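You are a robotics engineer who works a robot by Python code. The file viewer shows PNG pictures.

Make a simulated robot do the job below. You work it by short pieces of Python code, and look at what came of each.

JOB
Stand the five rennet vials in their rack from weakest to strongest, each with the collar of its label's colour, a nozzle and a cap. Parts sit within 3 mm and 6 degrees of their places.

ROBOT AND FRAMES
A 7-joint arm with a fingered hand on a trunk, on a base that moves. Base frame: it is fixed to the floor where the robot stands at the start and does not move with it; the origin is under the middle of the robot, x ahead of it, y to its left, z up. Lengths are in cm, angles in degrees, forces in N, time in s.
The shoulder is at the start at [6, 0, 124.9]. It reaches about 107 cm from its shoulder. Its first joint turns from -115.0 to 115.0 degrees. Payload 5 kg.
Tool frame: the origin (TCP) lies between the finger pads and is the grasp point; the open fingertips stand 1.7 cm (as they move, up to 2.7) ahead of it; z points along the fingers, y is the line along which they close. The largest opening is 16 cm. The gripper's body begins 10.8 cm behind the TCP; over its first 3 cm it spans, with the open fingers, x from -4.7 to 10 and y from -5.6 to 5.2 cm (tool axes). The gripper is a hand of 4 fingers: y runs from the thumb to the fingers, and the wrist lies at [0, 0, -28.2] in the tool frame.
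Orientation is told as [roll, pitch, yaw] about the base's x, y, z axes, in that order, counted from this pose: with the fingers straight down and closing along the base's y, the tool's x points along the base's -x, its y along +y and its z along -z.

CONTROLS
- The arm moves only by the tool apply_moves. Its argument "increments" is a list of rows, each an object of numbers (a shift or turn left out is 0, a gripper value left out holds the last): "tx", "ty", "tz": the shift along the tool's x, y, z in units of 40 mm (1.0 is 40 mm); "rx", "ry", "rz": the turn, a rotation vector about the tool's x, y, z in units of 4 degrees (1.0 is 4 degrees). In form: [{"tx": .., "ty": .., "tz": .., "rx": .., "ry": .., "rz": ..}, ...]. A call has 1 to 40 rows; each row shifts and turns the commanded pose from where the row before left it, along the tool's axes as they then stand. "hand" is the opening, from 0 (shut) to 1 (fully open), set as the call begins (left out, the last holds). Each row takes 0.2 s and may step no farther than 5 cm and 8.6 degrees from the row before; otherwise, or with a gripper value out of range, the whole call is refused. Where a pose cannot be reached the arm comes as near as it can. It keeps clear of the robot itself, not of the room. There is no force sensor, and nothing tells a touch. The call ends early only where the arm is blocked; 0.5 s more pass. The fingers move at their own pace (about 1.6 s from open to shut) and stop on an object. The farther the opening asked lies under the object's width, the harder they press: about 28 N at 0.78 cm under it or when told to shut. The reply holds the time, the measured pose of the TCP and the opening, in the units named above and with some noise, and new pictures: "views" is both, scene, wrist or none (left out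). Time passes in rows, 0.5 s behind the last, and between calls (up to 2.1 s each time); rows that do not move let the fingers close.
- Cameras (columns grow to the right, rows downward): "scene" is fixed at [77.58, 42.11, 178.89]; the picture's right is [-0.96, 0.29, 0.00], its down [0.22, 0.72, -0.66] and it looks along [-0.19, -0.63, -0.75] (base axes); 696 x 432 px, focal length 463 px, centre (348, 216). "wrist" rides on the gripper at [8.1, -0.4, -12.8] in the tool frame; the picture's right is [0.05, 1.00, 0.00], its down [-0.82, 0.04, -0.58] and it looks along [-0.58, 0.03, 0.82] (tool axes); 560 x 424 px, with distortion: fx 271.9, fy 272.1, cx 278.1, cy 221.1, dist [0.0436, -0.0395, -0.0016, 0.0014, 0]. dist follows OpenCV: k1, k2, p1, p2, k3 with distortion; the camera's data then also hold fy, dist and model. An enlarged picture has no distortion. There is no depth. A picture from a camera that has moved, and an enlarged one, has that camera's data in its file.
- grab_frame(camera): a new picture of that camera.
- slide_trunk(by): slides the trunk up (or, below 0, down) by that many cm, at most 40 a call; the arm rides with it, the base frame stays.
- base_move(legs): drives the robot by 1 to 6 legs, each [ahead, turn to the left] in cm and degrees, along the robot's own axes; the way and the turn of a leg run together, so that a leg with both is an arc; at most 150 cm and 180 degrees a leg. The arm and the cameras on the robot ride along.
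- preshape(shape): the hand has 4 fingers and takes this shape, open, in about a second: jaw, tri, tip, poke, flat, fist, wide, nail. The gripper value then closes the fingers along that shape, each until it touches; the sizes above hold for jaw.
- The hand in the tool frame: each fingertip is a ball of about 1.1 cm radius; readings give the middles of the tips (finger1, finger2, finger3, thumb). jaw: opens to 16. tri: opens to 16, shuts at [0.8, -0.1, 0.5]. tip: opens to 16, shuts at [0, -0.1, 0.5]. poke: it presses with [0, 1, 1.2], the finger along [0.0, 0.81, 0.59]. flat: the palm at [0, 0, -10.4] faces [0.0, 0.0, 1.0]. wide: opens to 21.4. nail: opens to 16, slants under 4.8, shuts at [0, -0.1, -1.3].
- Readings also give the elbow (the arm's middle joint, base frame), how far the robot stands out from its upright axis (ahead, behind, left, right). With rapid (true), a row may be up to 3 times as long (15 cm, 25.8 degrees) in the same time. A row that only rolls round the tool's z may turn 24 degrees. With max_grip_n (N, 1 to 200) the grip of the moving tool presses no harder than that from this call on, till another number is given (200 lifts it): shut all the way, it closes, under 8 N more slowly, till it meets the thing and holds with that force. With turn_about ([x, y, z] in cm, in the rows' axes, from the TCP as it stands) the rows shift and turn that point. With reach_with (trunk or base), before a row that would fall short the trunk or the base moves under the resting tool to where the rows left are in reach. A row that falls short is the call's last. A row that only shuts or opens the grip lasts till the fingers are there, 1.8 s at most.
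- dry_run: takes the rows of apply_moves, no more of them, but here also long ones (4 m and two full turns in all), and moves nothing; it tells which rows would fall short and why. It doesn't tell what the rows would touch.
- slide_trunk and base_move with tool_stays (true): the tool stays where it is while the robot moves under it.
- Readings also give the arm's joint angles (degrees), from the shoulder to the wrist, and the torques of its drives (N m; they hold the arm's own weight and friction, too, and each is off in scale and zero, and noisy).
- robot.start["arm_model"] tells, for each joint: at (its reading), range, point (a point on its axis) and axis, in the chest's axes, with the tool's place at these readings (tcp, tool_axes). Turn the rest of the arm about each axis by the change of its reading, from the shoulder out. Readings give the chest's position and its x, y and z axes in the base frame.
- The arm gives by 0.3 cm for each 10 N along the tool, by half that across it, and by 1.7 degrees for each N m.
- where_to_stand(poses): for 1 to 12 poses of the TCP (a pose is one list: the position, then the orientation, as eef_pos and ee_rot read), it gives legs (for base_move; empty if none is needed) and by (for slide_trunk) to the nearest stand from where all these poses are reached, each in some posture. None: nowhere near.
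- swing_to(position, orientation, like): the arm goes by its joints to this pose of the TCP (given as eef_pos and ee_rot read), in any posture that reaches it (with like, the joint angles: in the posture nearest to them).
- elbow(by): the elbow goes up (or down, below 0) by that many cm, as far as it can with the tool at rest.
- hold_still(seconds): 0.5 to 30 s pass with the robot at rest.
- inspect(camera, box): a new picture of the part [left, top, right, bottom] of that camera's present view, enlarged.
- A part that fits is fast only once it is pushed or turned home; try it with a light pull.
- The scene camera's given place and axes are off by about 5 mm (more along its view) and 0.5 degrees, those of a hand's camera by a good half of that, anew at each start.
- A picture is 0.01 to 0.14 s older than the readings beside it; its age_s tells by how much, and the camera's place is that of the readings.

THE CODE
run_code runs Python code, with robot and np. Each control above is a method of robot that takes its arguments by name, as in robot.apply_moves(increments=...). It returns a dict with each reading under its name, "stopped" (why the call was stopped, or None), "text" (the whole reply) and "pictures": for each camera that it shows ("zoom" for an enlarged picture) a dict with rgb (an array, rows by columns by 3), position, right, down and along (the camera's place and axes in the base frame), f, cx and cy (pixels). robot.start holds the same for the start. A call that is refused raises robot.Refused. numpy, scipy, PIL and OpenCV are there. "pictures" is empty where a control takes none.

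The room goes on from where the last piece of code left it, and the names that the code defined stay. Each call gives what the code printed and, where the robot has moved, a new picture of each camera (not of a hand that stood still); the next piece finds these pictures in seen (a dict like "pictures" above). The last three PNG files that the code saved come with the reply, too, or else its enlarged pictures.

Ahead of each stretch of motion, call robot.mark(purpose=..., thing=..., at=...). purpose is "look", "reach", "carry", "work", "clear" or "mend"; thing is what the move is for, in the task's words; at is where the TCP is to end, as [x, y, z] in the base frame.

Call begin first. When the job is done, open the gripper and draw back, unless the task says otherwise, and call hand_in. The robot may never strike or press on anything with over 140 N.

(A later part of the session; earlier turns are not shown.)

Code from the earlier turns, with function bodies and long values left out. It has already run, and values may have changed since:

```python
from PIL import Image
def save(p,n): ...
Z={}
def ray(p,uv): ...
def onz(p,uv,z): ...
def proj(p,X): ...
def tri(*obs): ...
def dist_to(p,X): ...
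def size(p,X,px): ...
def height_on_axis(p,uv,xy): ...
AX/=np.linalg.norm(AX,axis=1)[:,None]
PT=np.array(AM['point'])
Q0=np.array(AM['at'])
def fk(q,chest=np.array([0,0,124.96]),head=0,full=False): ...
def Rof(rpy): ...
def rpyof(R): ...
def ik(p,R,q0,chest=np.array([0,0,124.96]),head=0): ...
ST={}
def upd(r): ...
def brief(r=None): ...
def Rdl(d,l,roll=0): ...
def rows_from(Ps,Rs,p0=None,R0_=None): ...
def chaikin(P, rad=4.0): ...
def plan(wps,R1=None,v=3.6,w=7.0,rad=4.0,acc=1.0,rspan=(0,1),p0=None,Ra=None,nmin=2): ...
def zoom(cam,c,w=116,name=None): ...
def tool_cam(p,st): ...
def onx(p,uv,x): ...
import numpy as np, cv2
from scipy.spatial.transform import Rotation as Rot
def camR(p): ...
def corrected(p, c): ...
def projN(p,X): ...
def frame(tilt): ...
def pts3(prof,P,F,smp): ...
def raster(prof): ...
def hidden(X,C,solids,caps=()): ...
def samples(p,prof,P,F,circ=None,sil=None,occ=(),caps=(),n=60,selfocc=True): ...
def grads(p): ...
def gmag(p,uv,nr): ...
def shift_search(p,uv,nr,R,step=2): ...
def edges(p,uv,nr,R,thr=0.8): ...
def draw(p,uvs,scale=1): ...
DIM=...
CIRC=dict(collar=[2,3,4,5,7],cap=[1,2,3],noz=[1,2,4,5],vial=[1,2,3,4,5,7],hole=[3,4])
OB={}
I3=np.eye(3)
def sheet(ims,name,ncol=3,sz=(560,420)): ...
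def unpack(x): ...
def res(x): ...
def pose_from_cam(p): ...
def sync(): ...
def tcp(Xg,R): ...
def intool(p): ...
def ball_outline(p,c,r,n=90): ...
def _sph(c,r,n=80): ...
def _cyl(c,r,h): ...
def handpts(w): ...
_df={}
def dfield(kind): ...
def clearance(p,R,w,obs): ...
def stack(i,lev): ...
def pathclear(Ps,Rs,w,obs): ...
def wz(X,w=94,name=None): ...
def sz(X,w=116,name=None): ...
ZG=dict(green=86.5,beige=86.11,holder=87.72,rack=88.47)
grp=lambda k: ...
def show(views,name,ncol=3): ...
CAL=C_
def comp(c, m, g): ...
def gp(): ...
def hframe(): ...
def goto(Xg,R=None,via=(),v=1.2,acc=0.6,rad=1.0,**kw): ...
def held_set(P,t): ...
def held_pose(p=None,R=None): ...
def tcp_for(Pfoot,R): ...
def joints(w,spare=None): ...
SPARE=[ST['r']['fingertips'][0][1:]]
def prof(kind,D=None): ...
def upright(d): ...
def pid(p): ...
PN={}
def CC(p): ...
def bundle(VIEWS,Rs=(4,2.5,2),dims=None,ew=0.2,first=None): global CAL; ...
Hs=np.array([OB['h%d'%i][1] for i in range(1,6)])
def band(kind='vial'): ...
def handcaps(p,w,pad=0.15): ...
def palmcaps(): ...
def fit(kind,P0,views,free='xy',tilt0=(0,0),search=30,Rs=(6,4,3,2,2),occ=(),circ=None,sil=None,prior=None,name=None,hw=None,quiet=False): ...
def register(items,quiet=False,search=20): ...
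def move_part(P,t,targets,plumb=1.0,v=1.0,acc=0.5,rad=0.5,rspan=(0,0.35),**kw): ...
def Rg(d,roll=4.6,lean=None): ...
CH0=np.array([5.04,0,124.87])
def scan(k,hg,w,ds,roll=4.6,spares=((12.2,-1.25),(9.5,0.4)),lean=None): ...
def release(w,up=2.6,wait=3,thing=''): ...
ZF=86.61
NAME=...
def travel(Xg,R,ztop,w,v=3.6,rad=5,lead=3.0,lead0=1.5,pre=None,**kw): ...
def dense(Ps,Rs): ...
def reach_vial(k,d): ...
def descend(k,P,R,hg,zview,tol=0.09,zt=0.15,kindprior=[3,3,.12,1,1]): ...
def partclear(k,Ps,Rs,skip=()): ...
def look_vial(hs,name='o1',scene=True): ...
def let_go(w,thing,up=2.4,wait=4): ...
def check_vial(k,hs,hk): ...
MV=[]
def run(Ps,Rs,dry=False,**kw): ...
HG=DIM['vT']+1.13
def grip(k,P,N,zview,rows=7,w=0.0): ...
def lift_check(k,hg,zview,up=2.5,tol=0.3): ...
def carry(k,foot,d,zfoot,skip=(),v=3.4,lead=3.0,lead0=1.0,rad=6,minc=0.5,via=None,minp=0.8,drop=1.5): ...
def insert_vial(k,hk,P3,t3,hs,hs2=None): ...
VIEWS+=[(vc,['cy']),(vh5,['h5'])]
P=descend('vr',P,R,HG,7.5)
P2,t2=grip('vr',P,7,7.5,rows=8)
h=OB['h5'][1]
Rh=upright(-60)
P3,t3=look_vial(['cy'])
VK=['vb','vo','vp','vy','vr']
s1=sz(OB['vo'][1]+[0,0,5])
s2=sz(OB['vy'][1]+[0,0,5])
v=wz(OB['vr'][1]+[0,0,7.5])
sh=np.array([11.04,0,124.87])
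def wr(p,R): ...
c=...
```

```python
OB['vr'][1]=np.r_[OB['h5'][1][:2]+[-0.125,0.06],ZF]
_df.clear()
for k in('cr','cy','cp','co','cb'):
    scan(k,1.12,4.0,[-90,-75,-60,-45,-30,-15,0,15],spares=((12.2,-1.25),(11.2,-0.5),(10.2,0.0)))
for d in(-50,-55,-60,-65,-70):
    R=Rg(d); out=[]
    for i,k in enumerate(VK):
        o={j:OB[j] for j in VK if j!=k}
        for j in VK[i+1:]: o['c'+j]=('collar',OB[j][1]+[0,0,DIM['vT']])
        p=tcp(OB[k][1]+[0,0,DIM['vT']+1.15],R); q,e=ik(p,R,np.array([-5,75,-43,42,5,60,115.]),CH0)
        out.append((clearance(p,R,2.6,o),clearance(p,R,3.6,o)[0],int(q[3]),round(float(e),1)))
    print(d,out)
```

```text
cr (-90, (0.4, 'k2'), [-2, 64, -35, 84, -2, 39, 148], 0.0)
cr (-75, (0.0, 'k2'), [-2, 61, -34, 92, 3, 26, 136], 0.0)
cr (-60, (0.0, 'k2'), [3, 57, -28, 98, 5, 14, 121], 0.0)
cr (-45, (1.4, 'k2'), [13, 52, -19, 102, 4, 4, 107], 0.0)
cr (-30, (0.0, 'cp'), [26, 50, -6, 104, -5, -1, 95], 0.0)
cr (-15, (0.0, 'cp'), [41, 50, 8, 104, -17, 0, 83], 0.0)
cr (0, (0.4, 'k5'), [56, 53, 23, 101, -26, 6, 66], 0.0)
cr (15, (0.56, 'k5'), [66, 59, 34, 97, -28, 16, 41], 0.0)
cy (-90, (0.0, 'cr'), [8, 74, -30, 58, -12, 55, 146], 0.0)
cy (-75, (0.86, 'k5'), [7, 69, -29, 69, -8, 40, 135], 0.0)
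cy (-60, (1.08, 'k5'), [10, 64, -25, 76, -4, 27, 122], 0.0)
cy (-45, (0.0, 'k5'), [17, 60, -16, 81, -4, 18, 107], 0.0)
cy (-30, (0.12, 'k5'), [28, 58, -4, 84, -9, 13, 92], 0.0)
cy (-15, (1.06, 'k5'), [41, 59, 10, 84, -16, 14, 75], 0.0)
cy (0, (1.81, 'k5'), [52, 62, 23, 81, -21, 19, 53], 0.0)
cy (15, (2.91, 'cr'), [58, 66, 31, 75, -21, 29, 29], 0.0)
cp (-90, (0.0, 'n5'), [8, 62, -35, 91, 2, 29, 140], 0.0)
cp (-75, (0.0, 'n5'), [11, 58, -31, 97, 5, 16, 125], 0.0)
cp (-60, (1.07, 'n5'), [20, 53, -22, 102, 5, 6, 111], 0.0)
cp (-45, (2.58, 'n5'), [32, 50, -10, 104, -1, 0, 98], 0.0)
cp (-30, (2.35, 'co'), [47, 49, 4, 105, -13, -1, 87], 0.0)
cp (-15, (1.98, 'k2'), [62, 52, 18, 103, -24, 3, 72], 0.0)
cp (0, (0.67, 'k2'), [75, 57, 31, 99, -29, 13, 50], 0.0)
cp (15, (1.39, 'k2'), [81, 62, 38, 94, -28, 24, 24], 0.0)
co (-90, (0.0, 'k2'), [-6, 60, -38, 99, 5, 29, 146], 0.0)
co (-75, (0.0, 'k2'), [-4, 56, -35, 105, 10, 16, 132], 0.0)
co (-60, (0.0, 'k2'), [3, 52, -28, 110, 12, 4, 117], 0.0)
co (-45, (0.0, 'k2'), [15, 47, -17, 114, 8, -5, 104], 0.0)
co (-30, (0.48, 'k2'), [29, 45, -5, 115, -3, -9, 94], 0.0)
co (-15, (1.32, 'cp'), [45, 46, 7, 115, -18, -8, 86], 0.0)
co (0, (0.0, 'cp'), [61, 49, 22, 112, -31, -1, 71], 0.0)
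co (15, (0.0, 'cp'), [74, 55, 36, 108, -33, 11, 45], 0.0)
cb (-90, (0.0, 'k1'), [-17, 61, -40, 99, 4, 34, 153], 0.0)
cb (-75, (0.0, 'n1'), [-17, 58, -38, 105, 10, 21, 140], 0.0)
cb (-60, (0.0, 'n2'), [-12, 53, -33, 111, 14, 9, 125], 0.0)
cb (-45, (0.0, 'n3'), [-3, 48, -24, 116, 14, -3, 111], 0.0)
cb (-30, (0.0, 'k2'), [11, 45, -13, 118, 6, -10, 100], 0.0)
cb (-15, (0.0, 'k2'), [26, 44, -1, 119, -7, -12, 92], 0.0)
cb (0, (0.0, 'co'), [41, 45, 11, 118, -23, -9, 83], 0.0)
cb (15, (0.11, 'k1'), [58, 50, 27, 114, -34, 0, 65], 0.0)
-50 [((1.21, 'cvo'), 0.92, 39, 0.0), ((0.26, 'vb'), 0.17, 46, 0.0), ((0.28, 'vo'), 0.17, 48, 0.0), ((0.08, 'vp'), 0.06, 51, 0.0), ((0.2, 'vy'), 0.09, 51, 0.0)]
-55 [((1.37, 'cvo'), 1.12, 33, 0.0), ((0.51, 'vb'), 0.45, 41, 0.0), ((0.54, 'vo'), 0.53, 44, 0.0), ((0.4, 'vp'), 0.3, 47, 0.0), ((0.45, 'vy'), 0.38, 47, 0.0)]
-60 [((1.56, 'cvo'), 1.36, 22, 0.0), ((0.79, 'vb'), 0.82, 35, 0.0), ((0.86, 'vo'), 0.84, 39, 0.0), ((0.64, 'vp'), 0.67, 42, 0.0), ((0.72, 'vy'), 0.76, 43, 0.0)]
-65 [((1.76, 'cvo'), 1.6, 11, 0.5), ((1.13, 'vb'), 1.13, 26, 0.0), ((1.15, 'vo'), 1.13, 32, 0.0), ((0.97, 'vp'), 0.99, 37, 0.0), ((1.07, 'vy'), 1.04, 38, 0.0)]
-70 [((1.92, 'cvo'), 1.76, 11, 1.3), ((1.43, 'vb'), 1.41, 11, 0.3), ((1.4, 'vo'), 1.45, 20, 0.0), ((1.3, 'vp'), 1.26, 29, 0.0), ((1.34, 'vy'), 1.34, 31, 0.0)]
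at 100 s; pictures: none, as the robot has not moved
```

```python
SPS=((12.2,-1.25),(11.2,-0.5),(10.2,0.0))
def fine(k,hg,w,gone=(),ds=range(-110,61,5),sps=SPS):
    o={a:b for a,b in OB.items() if a!=k and a not in gone}; out=[]
    for d in ds:
        R=Rg(d); p=tcp(OB[k][1]+[0,0,hg],R); c=[]
        for sp in sps: SPARE[0]=sp; c.append(clearance(p,R,w,o))
        c=min(c,key=lambda t:t[0]); out.append('%d:%.1f%s'%(d,c[0],c[1] if c[0]<1.5 else ''))
    SPARE[0]=(12.2,-1.25); print(k,' '.join(out))
gone=[]
for k in('cr','cy','cp','co','cb'): fine(k,1.12,3.8,gone); gone.append(k)
```

```text
cr -110:0.4k2 -105:0.0k2 -100:0.0k2 -95:0.0k2 -90:0.4k2 -85:0.4co -80:0.0k2 -75:0.0k2 -70:0.0k2 -65:0.0k2 -60:0.0k2 -55:0.0k2 -50:0.5k2 -45:1.4k2 -40:0.8cp -35:0.0cp -30:0.0cp -25:0.0cp -20:0.0cp -15:0.0cp -10:0.4cp -5:0.3k5 0:0.4k5 5:0.6k5 10:1.0k5 15:0.6k5 20:0.0k5 25:0.0k5 30:0.0k5 35:0.0k5 40:0.0k5 45:0.0k5 50:0.1k5 55:0.1co 60:0.0co
cy -110:2.0 -105:1.3co -100:0.8co -95:0.7co -90:0.9co -85:1.1k5 -80:0.9k5 -75:0.9k5 -70:0.9k5 -65:1.0k5 -60:1.1k5 -55:0.6k5 -50:0.0k5 -45:0.0k5 -40:0.0k5 -35:0.0k5 -30:0.1k5 -25:0.3k5 -20:0.6k5 -15:1.1k5 -10:1.2k5 -5:1.4k5 0:1.8 5:2.3 10:2.8 15:3.3 20:3.9 25:4.5 30:4.9 35:4.5 40:4.2 45:3.8 50:3.4 55:3.0 60:2.6
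cp -110:0.0n4 -105:0.0n4 -100:0.0n5 -95:0.0n5 -90:0.0n5 -85:0.0n5 -80:0.0n5 -75:0.0n5 -70:0.2n5 -65:0.6n5 -60:1.1n5 -55:1.6 -50:2.1 -45:2.6 -40:2.6 -35:2.5 -30:2.4 -25:2.4 -20:2.5 -15:2.0 -10:1.4k2 -5:1.0k2 0:0.7k2 5:0.7k2 10:1.1k2 15:1.4k2 20:1.8 25:2.1 30:2.4 35:2.7 40:2.2 45:1.7 50:1.5n5 55:1.7 60:2.0
co -110:0.0n2 -105:0.0n2 -100:0.0n3 -95:0.0n3 -90:0.0k2 -85:0.0k2 -80:0.0k2 -75:0.0k2 -70:0.0k2 -65:0.0k2 -60:0.0k2 -55:0.0k2 -50:0.0k2 -45:0.0k2 -40:0.0k2 -35:0.0n5 -30:0.5k2 -25:0.8k2 -20:1.2k2 -15:1.6 -10:2.0 -5:2.3 0:2.7 5:2.1 10:1.6 15:1.0k5 20:0.3k5 25:0.0k5 30:0.0k5 35:0.1k5 40:0.7n3 45:0.2n3 50:0.0k5 55:0.0k5 60:0.0k5
cb -110:0.0k1 -105:0.0k1 -100:0.0k1 -95:0.0k1 -90:0.0k1 -85:0.0n1 -80:0.0n1 -75:0.0n1 -70:0.0n2 -65:0.0n2 -60:0.0n2 -55:0.0n2 -50:0.0n2 -45:0.0n3 -40:0.0n3 -35:0.3n3 -30:0.0k2 -25:0.0k2 -20:0.0k2 -15:0.0k2 -10:0.4k2 -5:0.9k2 0:1.1k1 5:0.7k1 10:0.4k1 15:0.1k1 20:0.0k1 25:0.0k1 30:0.0k1 35:0.0k1 40:0.0k1 45:0.0k1 50:0.0k1 55:0.0k1 60:0.0k1
at 100 s; pictures: none, as the robot has not moved
```

```python
NAME.update(cr='red collar',cy='yellow collar',cp='purple collar',co='orange collar',cb='blue collar')
def reach(k,d,hg,w,ztop,hover=1.9,zview=0.7,minc=0.45,lead=2.0,lead0=1.5,rad=5,roll=4.6):
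    R=Rg(d,roll); Xg=OB[k][1]+[0,0,hg]; SPARE[0]=(12.2,-1.25)
    Ps,Rs=travel(Xg+[0,0,hover],R,ztop,w,lead=lead,lead0=lead0,rad=rad)
    c=pathclear(*dense(Ps,Rs),w,OB); print('clear',c); t=run(Ps,Rs,dry=True)
    assert c[0]>minc and 'every row' in t
    robot.mark(purpose='reach',thing=NAME[k],at=tcp(Xg,R).tolist())
    run(Ps,Rs,**({} if abs(w-ST['r']['width'])<0.35 else dict(hand=w/16)))
    v=wz(OB[k][1]+[0,0,zview]); v['hw']=ST['r']['width']; ST['v']=v
    P,_=fit(OB[k][0],OB[k][1],[v],'xyz',name='o1',prior=[3,3,.1,1,1]); print('off',hframe()@(P+[0,0,hg]-gp()))
    return P,R
G=np.array([0.02,-0.1,0.5]); HC=1.15
P,R=reach('cr',-45,HC,3.9,98.5,lead=1.0)
save(ST['v'],'o2.png')
```

```text
clear (1.16, 'cr', 32)
11 every row is in reach
n 11 err [-0.061  0.117 -0.25 ] [-0.005 -0.138  0.045] w 4.0 q [10.6, 50.7, -21.1, 102.7, 20.2, 6.1, 90.2]
collar P [ 66.787 -35.474  86.887] tilt [0. 0.] d [-0.106  0.008 -0.085] sd [0.01 0.01 0.05] med [0.85] n [293]
off [ 0.044  0.11  -1.736]
at 103 s; pictures: scene, wrist, o1.png, o2.png
```

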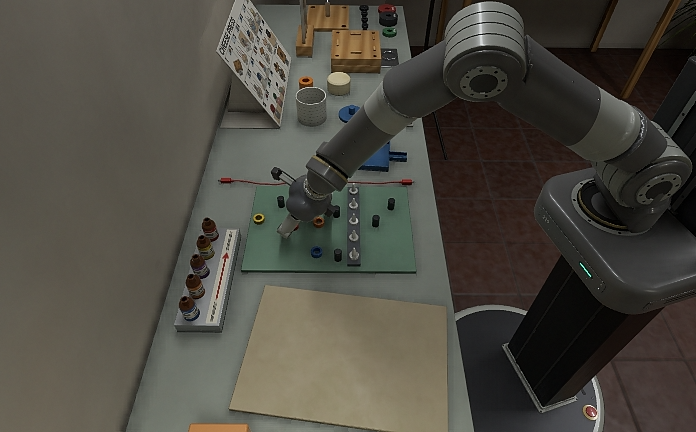

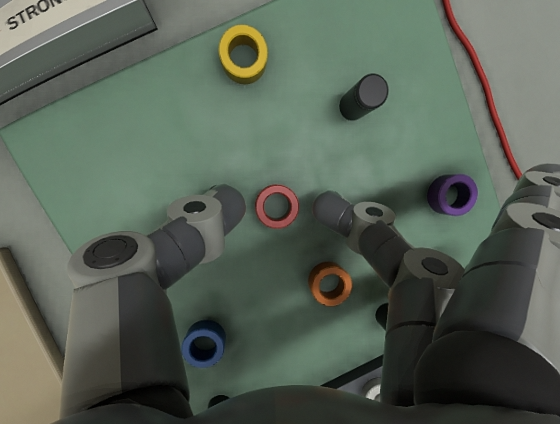

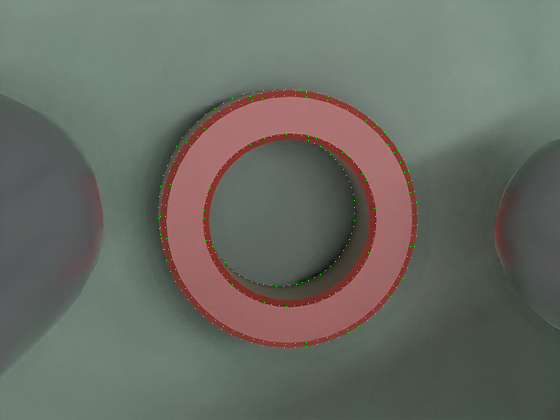

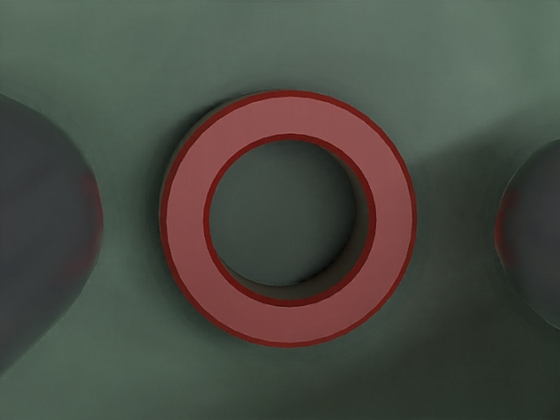

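```python
_prof1=prof
DIM.update(cc=0.08,cr=0.855,cH=1.35)
def prof(kind,D=None):
    D=D or DIM
    if kind=='collar':
        c=D['cc']; return np.array([(D['cr']+c,0),(D['cR']-c,0),(D['cR'],c),(D['cR'],D['cH']-c),(D['cR']-c,D['cH']),(D['cr']+c,D['cH']),(D['cr'],D['cH']-c),(D['cr'],c),(D['cr']+c,0)])
    return _prof1(kind,D)
CIRC['collar']=[2,3,4,5,6,7]
new=[(ST['v'],['cr'])]
for k in('co','cp','cb','cy','k5'):
    v_=wz(OB[k][1]+[0,0,0.7 if k[0]=='c' else 1.6]); v_['hw']=4.0; new.append((v_,[k]))
# keep the vials' old places for the old pictures
RACKV={k:OB[k][1].copy() for k in VK}
OLDV=dict(vb=[50.985,6.835],vo=[61.419,5.78],vp=[68.151,-3.977],vy=[75.773,-0.685],vr=[53.968,-6.844])
for k in VK: OB[k][1]=np.r_[OLDV[k],ZG['beige']]
VIEWS+=new
bundle(VIEWS,first=[v for v,_ in new],Rs=(4,3,2.5,2),dims=[d for d in DIM if d not in('vB','vb2')])
print({k:OB[k][1] for k in OB if k[0] in 'hck'})
show(new,'o1')
dH=np.array([OB['h%d'%i][1] for i in range(1,6)])-Hs; print(dH)
for i,k in enumerate(VK): OB[k][1]=RACKV[k]+dH[i]
ZF+=dH[0,2]; Hs=Hs+dH; _df.clear()
```

```text
10450 0.247
{'scene': array([ 0.202, -0.078,  0.954,  0.117,  0.621, -0.077]), 'wrist': array([ 0.008, -0.347, -0.332,  0.194, -0.081,  0.347])} {'green': 87.003, 'beige': 87.065, 'holder': 88.132, 'rack': 88.764} {'cR': 1.397, 'cr': 0.866, 'cH': 1.295, 'kR': 0.913, 'kH': 3.096, 'fR': 1.146, 'fH': 0.746, 'nB': 0.581, 'nT': 0.214, 'nH': 2.482, 'vR': 1.623, 'vS': 6.336, 'vr': 1.448, 'vT': 6.947, 'vN': 0.798, 'vH': 8.452, 'vh': 0.586, 'hR': 1.743, 'hD': 2.185, 'vB': 1.35, 'vb2': 0.51, 'cc': 0.069}
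sd [0.179 0.209 0.258 0.071 0.072 0.072 0.1   0.136 0.236 0.067 0.07  0.09  0.254 0.257 0.255 0.254]
[[ 0.009 -0.017 -0.    -0.     0.03  -0.072]
 [ 0.004  0.001  0.004  0.021  0.027 -0.007]
 [ 0.056  0.001  0.01   0.001  0.049  0.003]
 [-0.007 -0.003 -0.034  0.03   0.023  0.02 ]
 [ 0.009  0.021 -0.003  0.008  0.06   0.055]
 [-0.007 -0.014 -0.066 -0.004 -0.048  0.054]
 [-0.052 -0.035  0.027  0.047 -0.095  0.006]
 [-0.011  0.027  0.045 -0.058 -0.065  0.023]]
{'cb': array([ 63.278, -25.485,  87.003]), 'co': array([ 60.295, -34.558,  87.003]), 'cr': array([ 66.82 , -35.524,  87.003]), 'cy': array([ 74.765, -40.181,  87.003]), 'cp': array([ 59.033, -44.903,  87.003]), 'k1': array([ 58.722, -22.456,  87.003]), 'k2': array([ 55.07 , -36.07 ,  87.003]), 'k3': array([ 46.339, -30.038,  87.003]), 'k4': array([ 40.419, -34.413,  87.003]), 'k5': array([ 68.116, -43.683,  87.003]), 'h1': array([ 93.544, -16.411,  88.764]), 'h2': array([ 91.888, -21.55 ,  88.764]), 'h3': array([ 90.235, -26.702,  88.764]), 'h4': array([ 88.592, -31.844,  88.764]), 'h5': array([ 86.936, -36.991,  88.764])}
[[-0.075 -0.081  0.06 ]
 [-0.077 -0.069  0.06 ]
 [-0.085 -0.06   0.06 ]
 [-0.09  -0.046  0.06 ]
 [-0.101 -0.03   0.06 ]]
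at 103 s; pictures: o1.png
```

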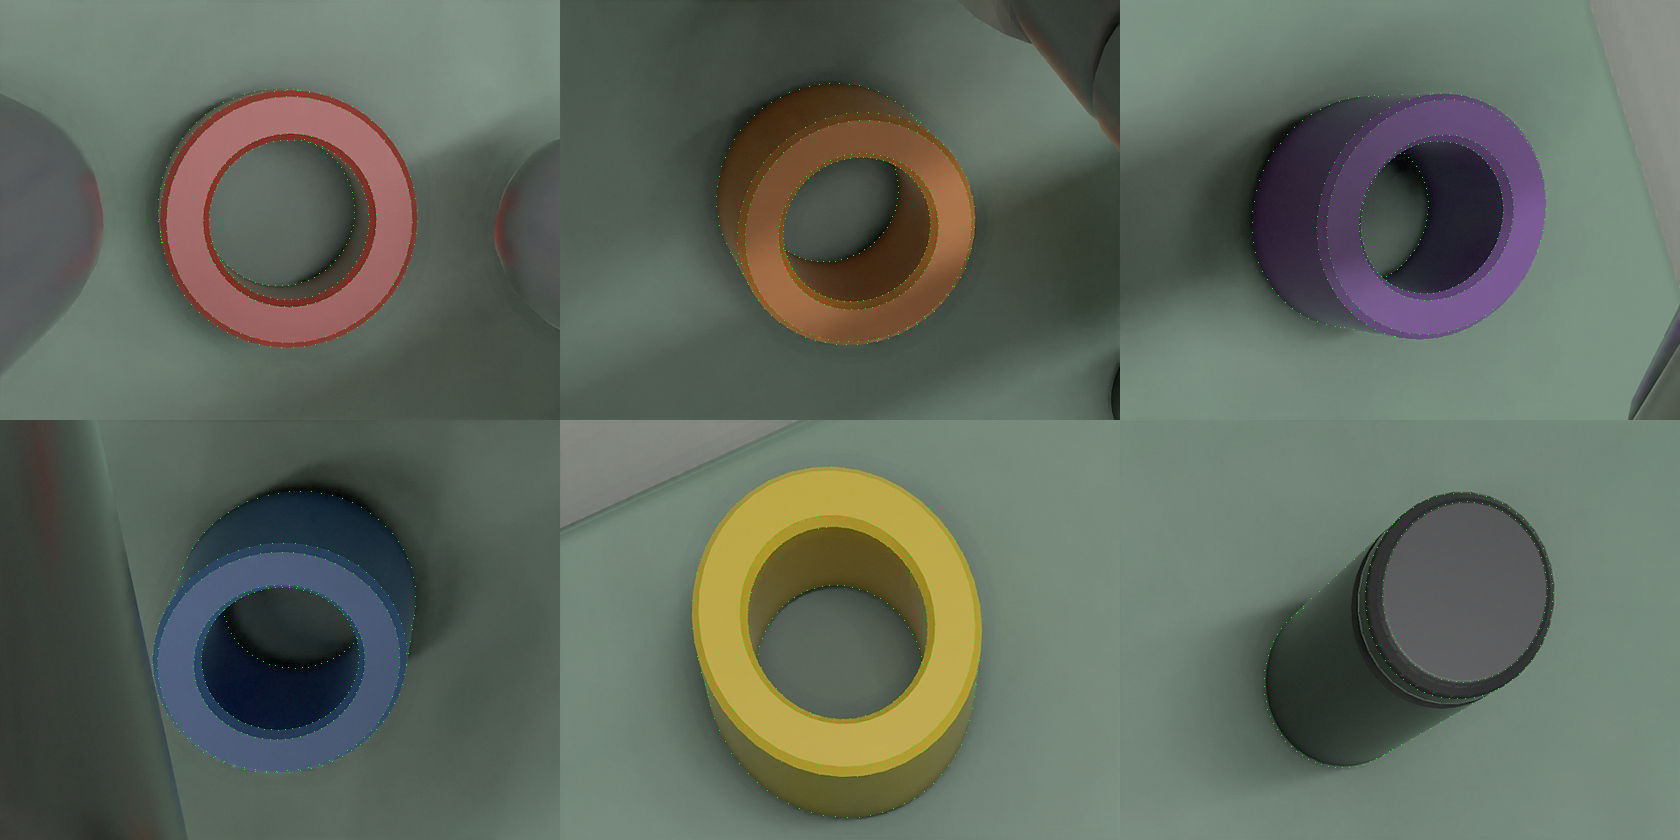

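```python
v=ST['v']; Tt=tool_cam(corrected(v,CAL['wrist']),dict(p=ST['p'],R=ST['R'])); print('visual middle',onz(Tt,(299,228),0.5))
G=np.array([0.02,-0.05,0.5])
def part_in_hand_off(k,P,hg,zview,name='o1',prior=(3,3,.12,1,1)):
    v=wz(P+[0,0,zview]); P,_=fit(OB[k][0],np.r_[P[:2],OB[k][1][2]],[v],'xyz',name=name,prior=list(prior))
    Pw=P.copy(); n=PN.get(pid(v))
    if n is not None: Pw=Pw-camR(v).T@n[:3]
    off=hframe()@(Pw+[0,0,hg]-gp()); print('off',off); return Pw,off
def descend(k,P,R,hg,zview,tol=(0.14,0.12),zt=(-0.13,0.15),gain=0.65,nmax=2):
    Xg=P+[0,0,hg]
    goto(Xg,R,via=[Xg+[0,0,min(1.0,0.55*(gp()[2]-Xg[2]))]],v=1.0,acc=0.5)
    for i in range(nmax+1):
        P,off=part_in_hand_off(k,P,hg,zview)
        if (abs(off[0])<tol[0] and abs(off[1])<tol[1] and zt[0]<off[2]<zt[1]) or i==nmax: break
        goto(gp()+gain*(P+[0,0,hg]-gp()))
    return P
P,off=part_in_hand_off('cr',P,HC,0.7)
P=descend('cr',P,R,HC,0.7,nmax=0); brief(); print(ST['r']['joint torques'],MV[-1]['r0']['joint torques'])
s_=sz(P+[0,0,1],name='o2')
```

```text
visual middle [ 0.199 -0.019  0.5  ]
collar P [ 66.817 -35.523  86.998] tilt [0. 0.] d [ 0.03  -0.049 -0.004] sd [0.01 0.   0.04] med [0.2] n [364]
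off [ 0.078  0.087 -1.691]
n 4 err [0.234 0.222 0.894] [ 0.224 -0.859  0.169] w 3.97 q [12.1, 51.6, -19.3, 102.4, 20.9, 4.1, 90.2]
collar P [ 66.841 -35.493  87.098] tilt [0. 0.] d [0.05  0.025 0.095] sd [0.01 0.   0.03] med [0.21] n [363]
off [ 0.006  0.276 -0.734]
t 103.9 pos [66.92, -35.24, 89.3] rot [4.2, 27.5, 137.1] w 3.97 stop None 
  tips [0.03, 3.03, 0.64] [0.01, -3.01, 0.31] q [12.1, 51.6, -19.3, 102.4, 20.9, 4.1, 90.2] chest [4.91, 0.01, 124.96]
[2.91, -23.7, -2.95, -2.94, -0.03, 0.49, -0.2] [1.78, -33.24, -5.21, -8.39, 0.23, -0.47, 0.04]
at 104 s; pictures: scene, wrist, o1.png, o2.png
```

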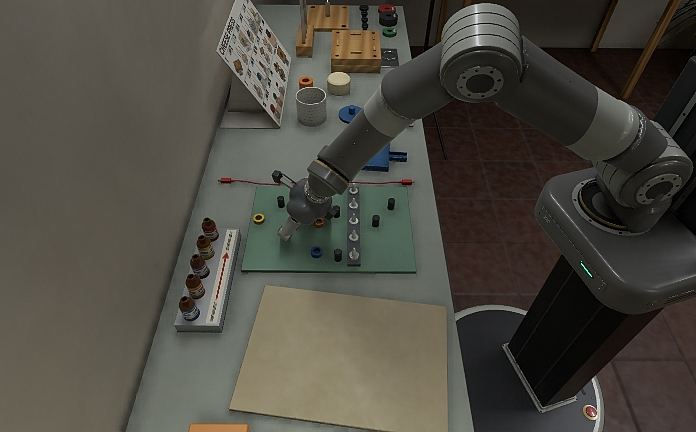

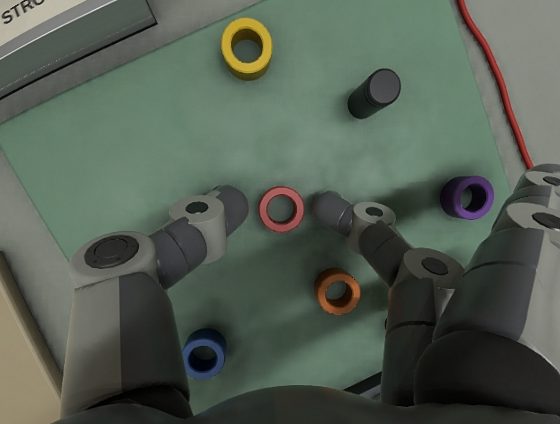

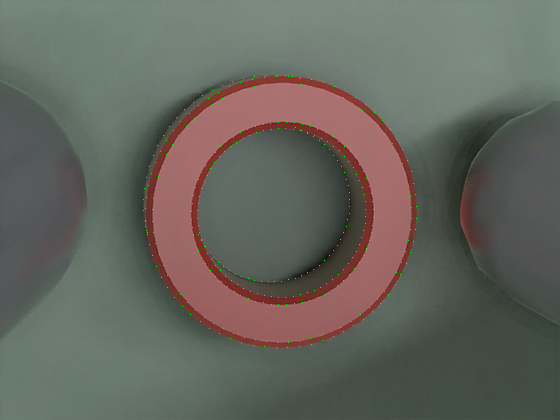

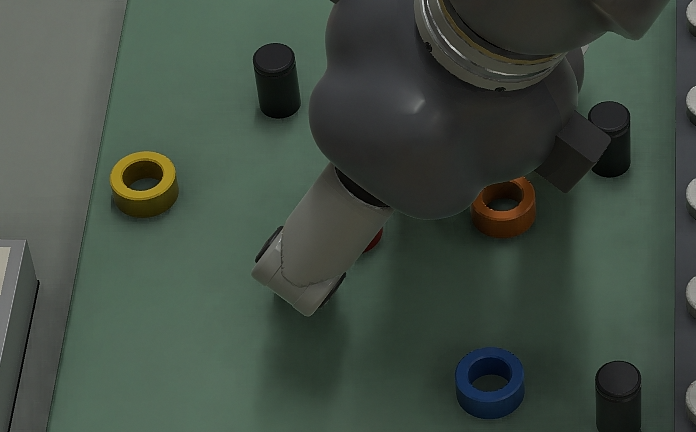

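```python
def axes(q):
    R=np.eye(3);t=np.zeros(3);o=[]
    for i in range(7):
        o.append((R@PT[i]+t+CH0,R@AX[i]))
        Ri=Rot.from_rotvec(AX[i]*np.radians(q[i]-Q0[i])).as_matrix(); t=t+R@(PT[i]-Ri@PT[i]);R=R@Ri
    return o
dt=np.array(ST['r']['joint torques'])-np.array(MV[-1]['r0']['joint torques']); print(dt,ST['r']['fingertips'],MV[-1]['r0']['fingertips'])
ax=axes(ST['q']); wt=np.array([1,1,1,.7,.2,.2,.1])
for n,c in dict(thumb=[0,-3.1,.4],finger=[0,3,.6],both=[0,0,.5],spare_low=[-3,12.2,-1.25],fPIP=[-1.3,5.8,-5],thDIP=[-1.3,-4.4,-1.5]).items():
    X=ST['p']+ST['R']@np.array(c); print(n,X,end=' '); X=X-[0,0,1.1]
    J=np.array([np.cross(a,(X-o)/100) for o,a in ax]); F,res_,_,_=np.linalg.lstsq(-J/wt[:,None],dt/wt,rcond=None); print('F',F,'res',res_)
za=zoom('wrist',(215,205),w=94); zb=zoom('wrist',(350,205),w=94); zc=zoom('wrist',(420,310),w=140)
Image.fromarray(np.hstack([draw(z_,[]) for z_ in(za,zb,zc)])).save('o1.png')
```

```text
[ 1.13  9.54  2.26  5.45 -0.26  0.96 -0.24] [[3.04, 12.53, -1.51], [0.03, 3.03, 0.64], [-2.98, 12.41, -1.47], [0.01, -3.01, 0.31]] [[3.04, 12.53, -1.51], [0.03, 3.03, 0.64], [-2.98, 12.41, -1.47], [0.05, -3.25, 0.39]]
thumb [ 69.137 -33.087  88.858] F [-1.032  2.414 16.432] res [5.47]
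finger [ 64.901 -37.475  89.088] F [-1.561  4.68  17.759] res [25.488]
both [ 66.984 -35.316  88.976] F [-1.113  3.334 16.965] res [13.288]
spare_low [ 55.946 -41.489  89.962] F [ 1.167  7.756 16.313] res [65.903]
fPIP [ 60.489 -36.613  93.636] F [-0.008  5.523 17.465] res [40.146]
thDIP [ 68.665 -30.685  89.855] F [-0.48   1.58  16.288] res [2.907]
at 104 s; pictures: o1.png
```

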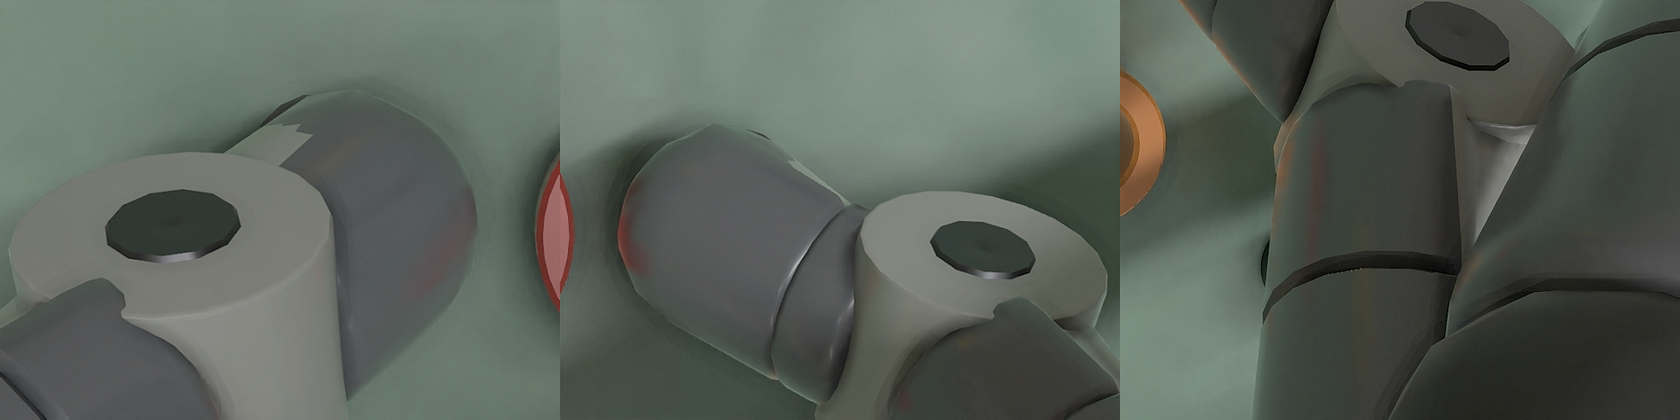

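```python
tp,tR=pose_from_cam(robot.start['pictures']['wrist']); pc=CC(Z['h1'])
L=[ball_outline(pc,tp+tR@np.array(c),1.1,60) for c in ([3,9.1,.6],[0,9.1,.6],[-3,9.1,.6],[0,-9.3,.4])]
im=draw(Z['h1'],L,3); Image.fromarray(im[350:1250,400:1500]).save('o1.png')
pc=CC(s1); m=MV[-3]; tp,tR=m['p1'],m['R1']; print(tp)
im=draw(s2,[ball_outline(CC(s2),tp+tR@np.array(c),1.1,60) for c in ([0,2.5,.6],[0,-2.8,.4],[3,12.2,-1.25],[-3,12.2,-1.25])],2); Image.fromarray(im).save('o2.png')
Tt=intool(za); Tb=intool(zb)
Image.fromarray(np.hstack([draw(za,[ball_outline(Tt,np.array([0,-3.01,.33]),1.1,200)]),draw(zb,[ball_outline(Tb,np.array([0,3.03,.6]),1.1,200)])])).save('o3.png')
```

```text
[ 86.649 -37.026  97.478]
at 104 s; pictures: o1.png, o2.png, o3.png
```

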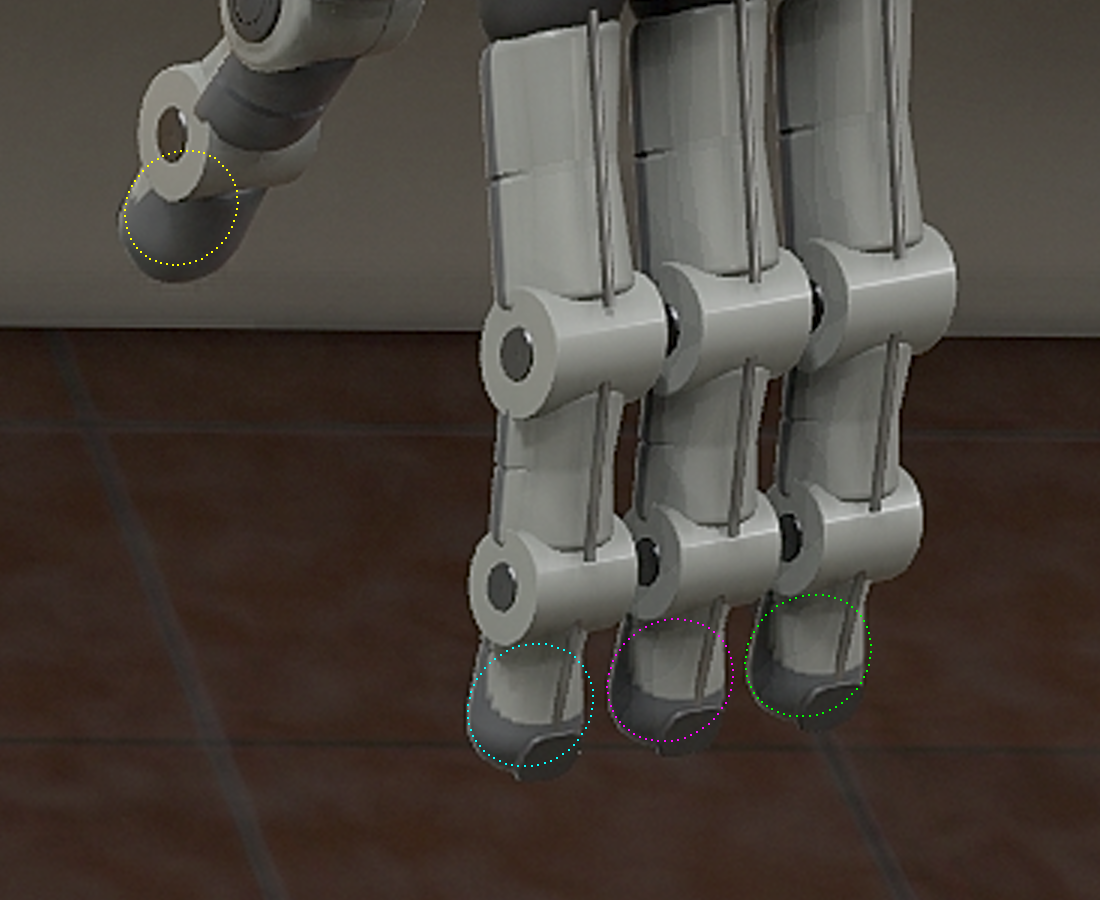

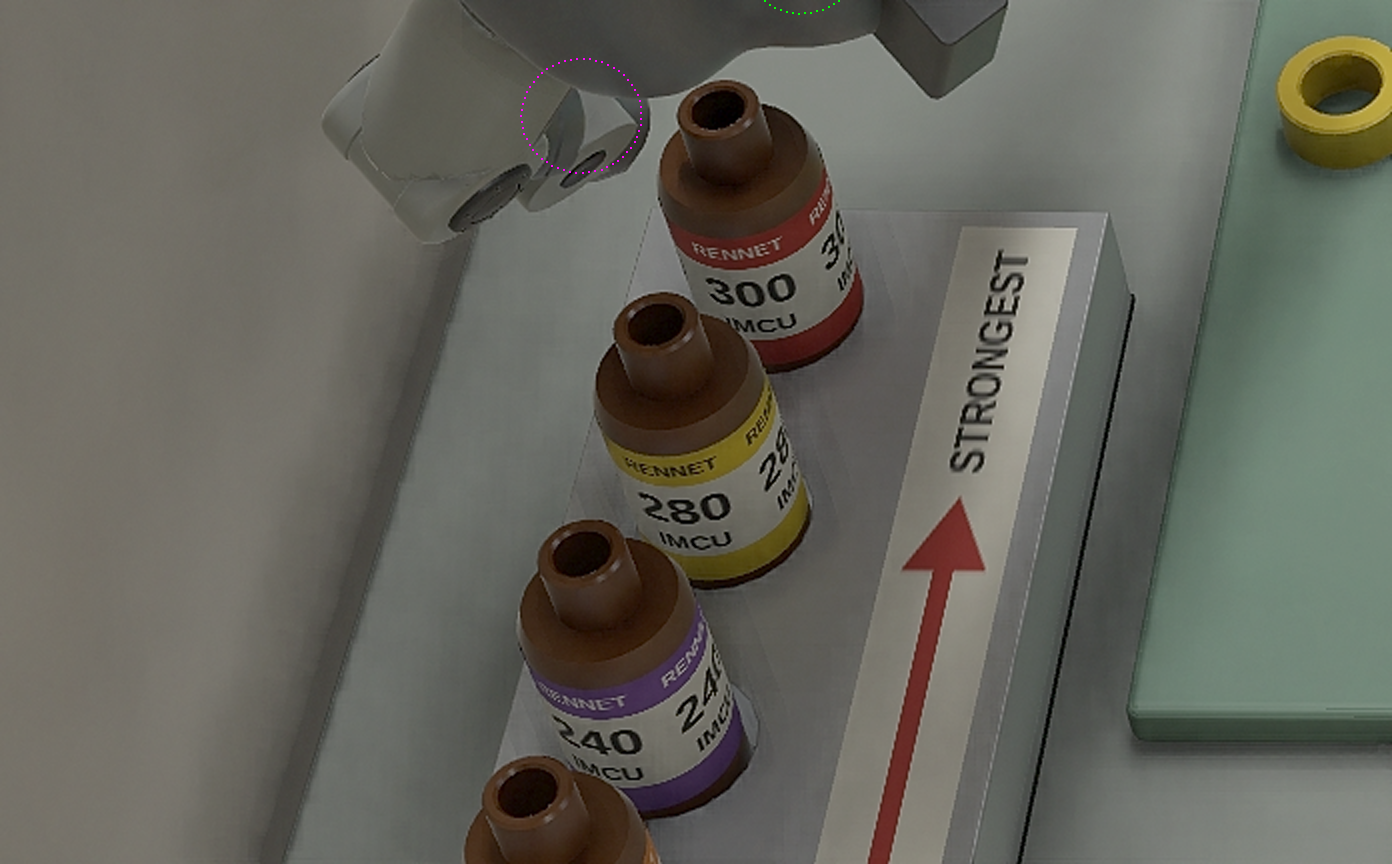

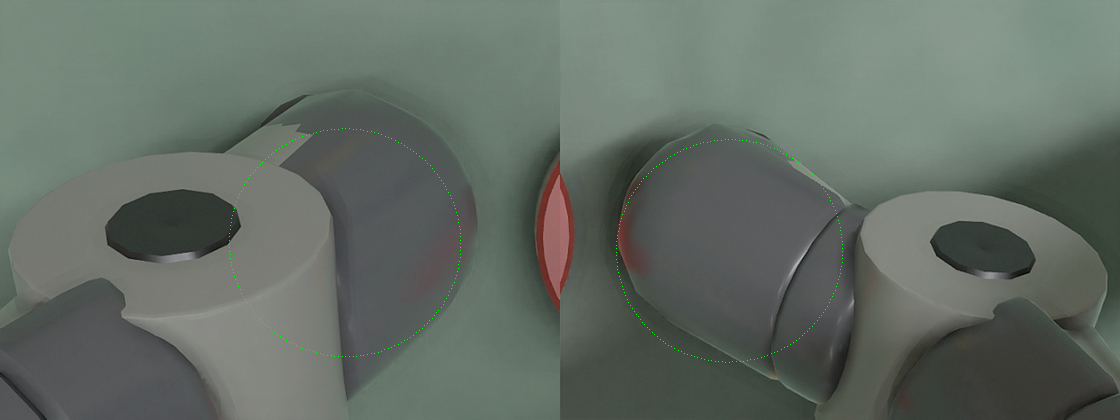

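```python
def from_command():
    ST['p'],ST['R']=ST['goal'][0].copy(),ST['goal'][1].copy()
robot.mark(purpose='mend',thing='red collar: ease the thumb off the mat',at=tcp(OB['cr'][1]+[0,0,1.8],Rg(-45,1.5)).tolist())
tq0=np.array(MV[-1]['r0']['joint torques'])
from_command(); R=Rg(-45,1.5); HC=1.80
goto(gp()+[0,0,HC-1.15],R,v=0.5,acc=0.4)
P,off=part_in_hand_off('cr',OB['cr'][1],HC,0.7); print(np.array(ST['r']['joint torques'])-tq0,ST['r']['fingertips'])
za=zoom('wrist',(215,205),w=94); zb=zoom('wrist',(350,205),w=94)
Image.fromarray(np.hstack([draw(z_,[]) for z_ in(za,zb)])).save('o2.png')
```

```text
n 3 err [0.134 0.113 0.22 ] [-0.157  0.013  0.162] w 3.87 q [16.4, 50.3, -15.4, 103.0, 20.5, 3.2, 89.0]
collar P [ 66.84  -35.468  87.002] tilt [0. 0.] d [ 0.02   0.056 -0.001] sd [0.   0.   0.03] med [0.21] n [362]
off [-0.016  0.104 -0.154]
[-1.96  1.37  2.05  0.41 -0.07  0.11 -0.1 ] [[3.04, 12.53, -1.51], [0.03, 3.03, 0.64], [-2.98, 12.41, -1.47], [0.04, -3.59, 0.5]]
at 105 s; pictures: scene, wrist, o1.png, o2.png
```

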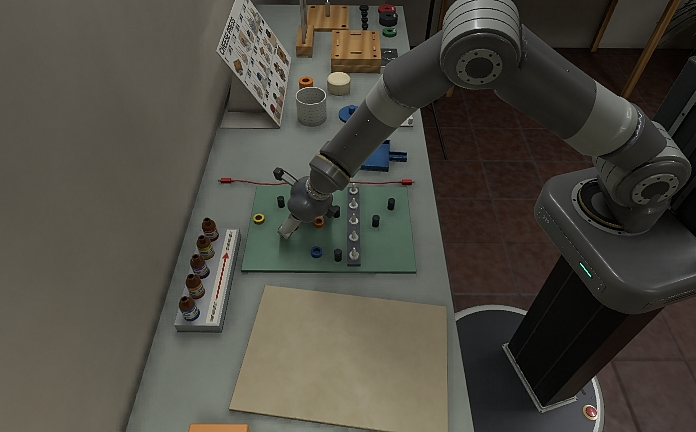

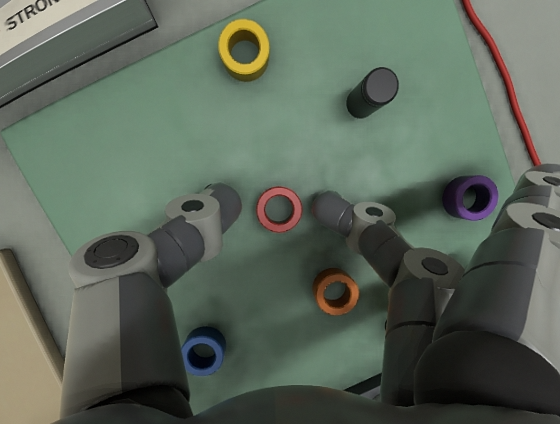

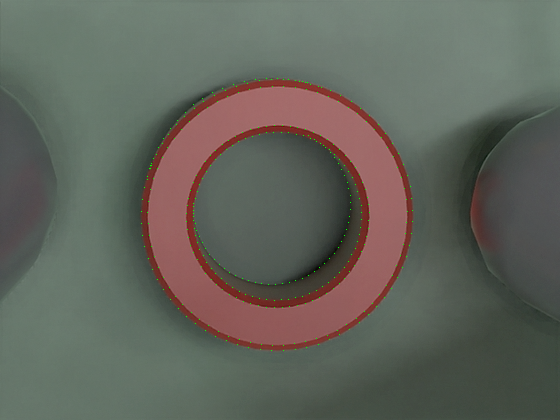

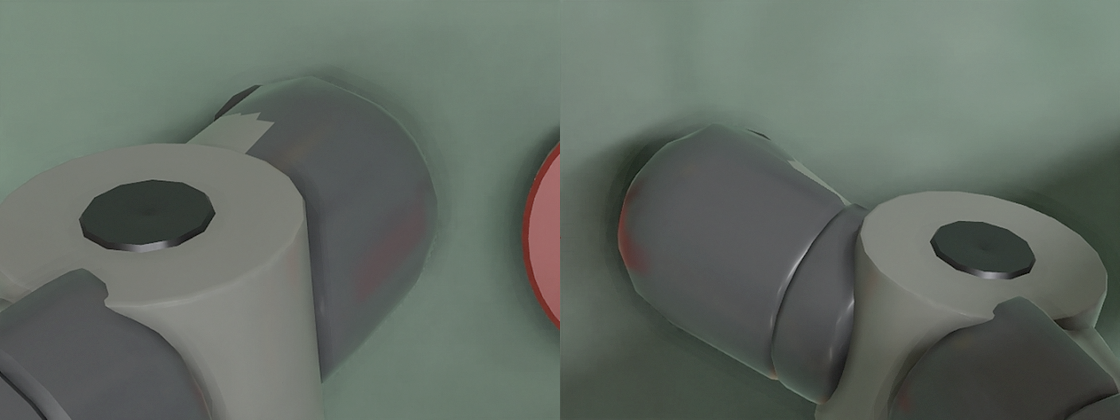

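```python
robot.mark(purpose='reach',thing='red collar',at=ST['p'].tolist())
P2,t2=grip('cr',P,6,0.7,rows=8); print('collar in tool',ST['hP']+ST['hF']@[0,0,HC]); print(np.array(ST['r']['joint torques'])-tq0)
```

```text
w 1.92 [[2.99, 10.11, 0.1], [0.0, 1.99, 0.58], [-2.97, 10.11, 0.12], [0.02, -2.34, 0.49]] 107.3
collar P [ 66.776 -35.433  87.052] tilt [0.1 0.1] d [-0.065  0.034  0.05 ] sd [0.01 0.01 0.04 0.55 0.53] med [0.19] n [259]
collar in tool [-0.064  0.002  0.648]
[-1.91  0.5   1.23 -0.84  0.14  0.04 -0.03]
at 107 s; pictures: scene, wrist, o2.png
```

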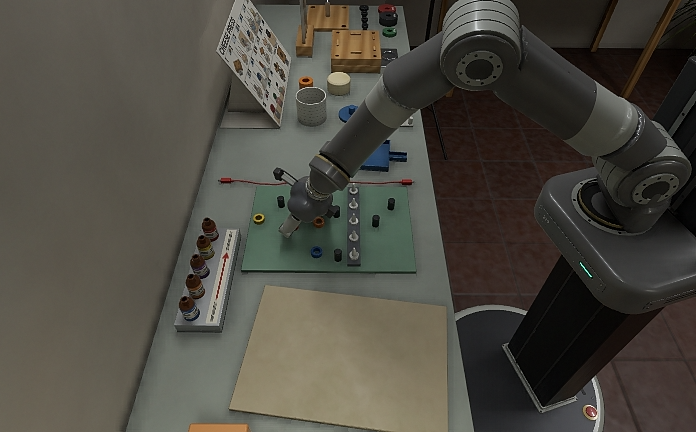

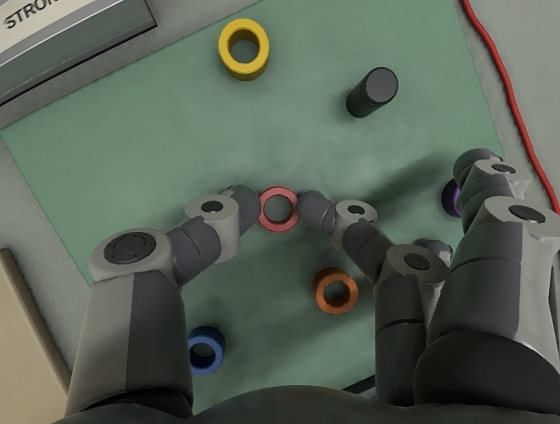

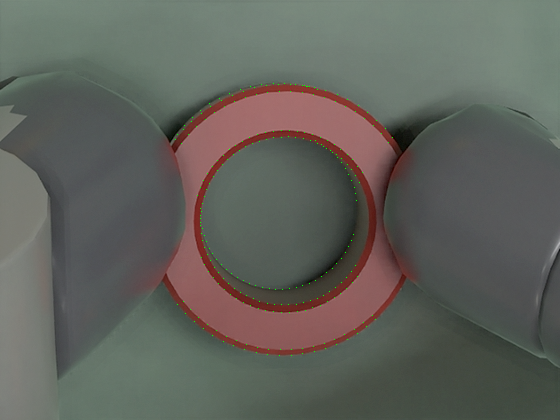

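```python
robot.mark(purpose='carry',thing='red collar to the red vial',at=tcp(OB['vr'][1]+[0,0,DIM['vT']+1.9],Rg(-62,1.5)).tolist())
goto(gp()+[0,0,0.9],v=0.5,acc=0.3)
def held_look(k,hg,zview,name='o1',search=30):
    Pp,tp_=held_pose(); v=wz(Pp+[0,0,zview]); P2,t2=fit(OB[k][0],Pp,[v],'xyzab',tilt0=tp_,name=name,search=search); held_set(P2,t2)
    print('grip point in tool',ST['hP']+ST['hF']@[0,0,hg],'w',ST['r']['width'],ST['r']['fingertips'][1],ST['r']['fingertips'][3]); return P2,t2
P2,t2=held_look('cr',HC,0.7)
```

```text
n 3 err [ 0.06  -0.024 -0.003] [ 0.174 -0.153 -0.028] w 1.6 q [15.7, 49.3, -16.1, 103.3, 20.3, 4.3, 88.7]
collar P [ 66.468 -35.634  87.812] tilt [0.4 2.5] d [-0.374 -0.184 -0.137] sd [0.02 0.02 0.1  0.99 0.89] med [0.75] n [165]
grip point in tool [-0.198  0.339  0.746] w 1.6 [-0.04, 1.64, 0.59] [-0.06, -2.06, 0.38]
at 108 s; pictures: scene, wrist, o1.png
```

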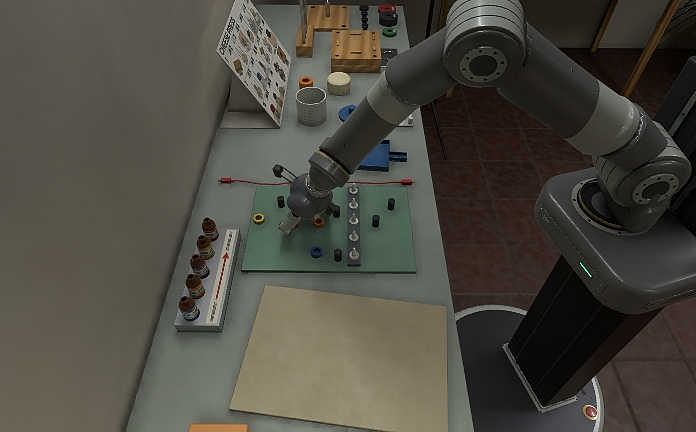

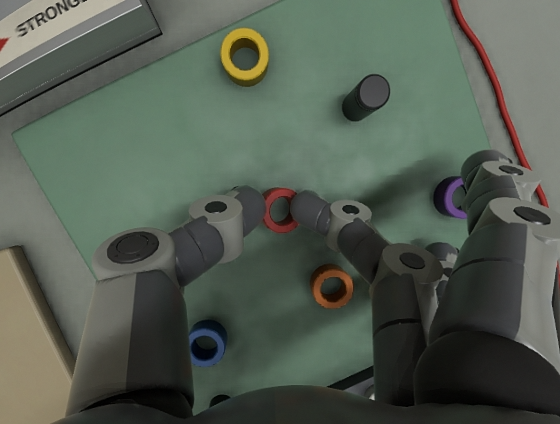

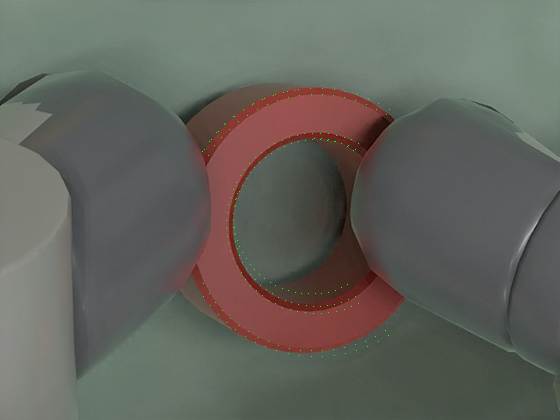

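```python
robot.mark(purpose='mend',thing='red collar: let it lie flat again and change to the nail pinch',at=(ST['p']+[0,0,3.0]).tolist())
Ps,Rs=plan([ST['p']+[0,0,3.0]],Rg(-45,4.6),v=1.6,acc=0.7)
run(np.r_[[ST['p']]*4,Ps],[ST['R']]*4+Rs,hand=3.9/16); SPARE[0]=(12.2,-1.25)
P,off=part_in_hand_off('cr',OB['cr'][1],HC,0.7); OB['cr'][1][:2]=P[:2]
print(clearance(ST['p'],ST['R'],16,OB),clearance(ST['p'],ST['R'],10,OB),gp())
```

```text
n 8 err [ 0.061 -0.068 -0.058] [ 0.18  -0.377  0.16 ] w 3.93 q [9.7, 47.4, -22.6, 103.6, 19.3, 8.9, 89.0]
collar P [ 67.168 -35.416  87.058] tilt [0. 0.] d [0.347 0.107 0.055] sd [0.01 0.   0.05] med [0.18] n [362]
off [ 0.104 -0.228 -4.   ]
(4.39, 'cp') (4.42, 'k2') [ 66.933 -35.505  92.858]
at 111 s; pictures: scene, wrist, o1.png
```

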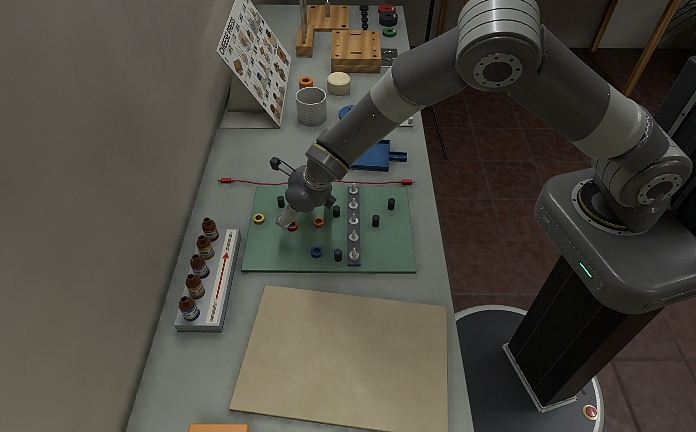

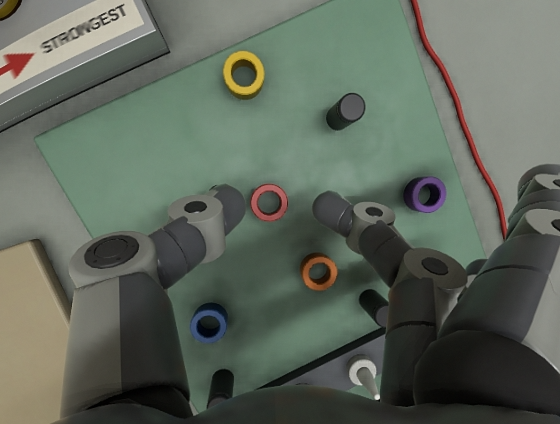

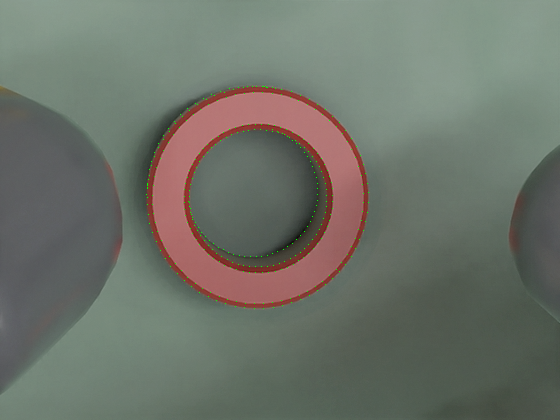

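```python
r=upd(robot.preshape(shape='nail')); print(r['width'],r['fingertips'])
r=upd(robot.apply_moves(increments=[{}],hand=3.8/16)); sync(); print(r['width'],r['fingertips'],r['time_s'])
r=upd(robot.hold_still(seconds=0.5)); sync(); print(r['width'],r['fingertips'],r['time_s'])
zn=zoom('wrist',(278,225),w=260,name='o1'); s_=sz(ST['p']+[0,0,3],w=140,name='o2')
```

```text
16.02 [[2.9, 12.35, -1.52], [-0.04, 8.89, 0.63], [-3.0, 12.46, -1.53], [-0.02, -8.98, 0.43]]
3.85 [[3.03, 12.53, -1.53], [-0.06, 2.85, -1.29], [-3.0, 12.46, -1.53], [-0.05, -3.23, -1.38]] 115.1
3.82 [[3.03, 12.53, -1.53], [-0.06, 2.85, -1.29], [-3.0, 12.46, -1.53], [-0.05, -3.23, -1.38]] 115.6
at 116 s; pictures: scene, wrist, o1.png, o2.png
```

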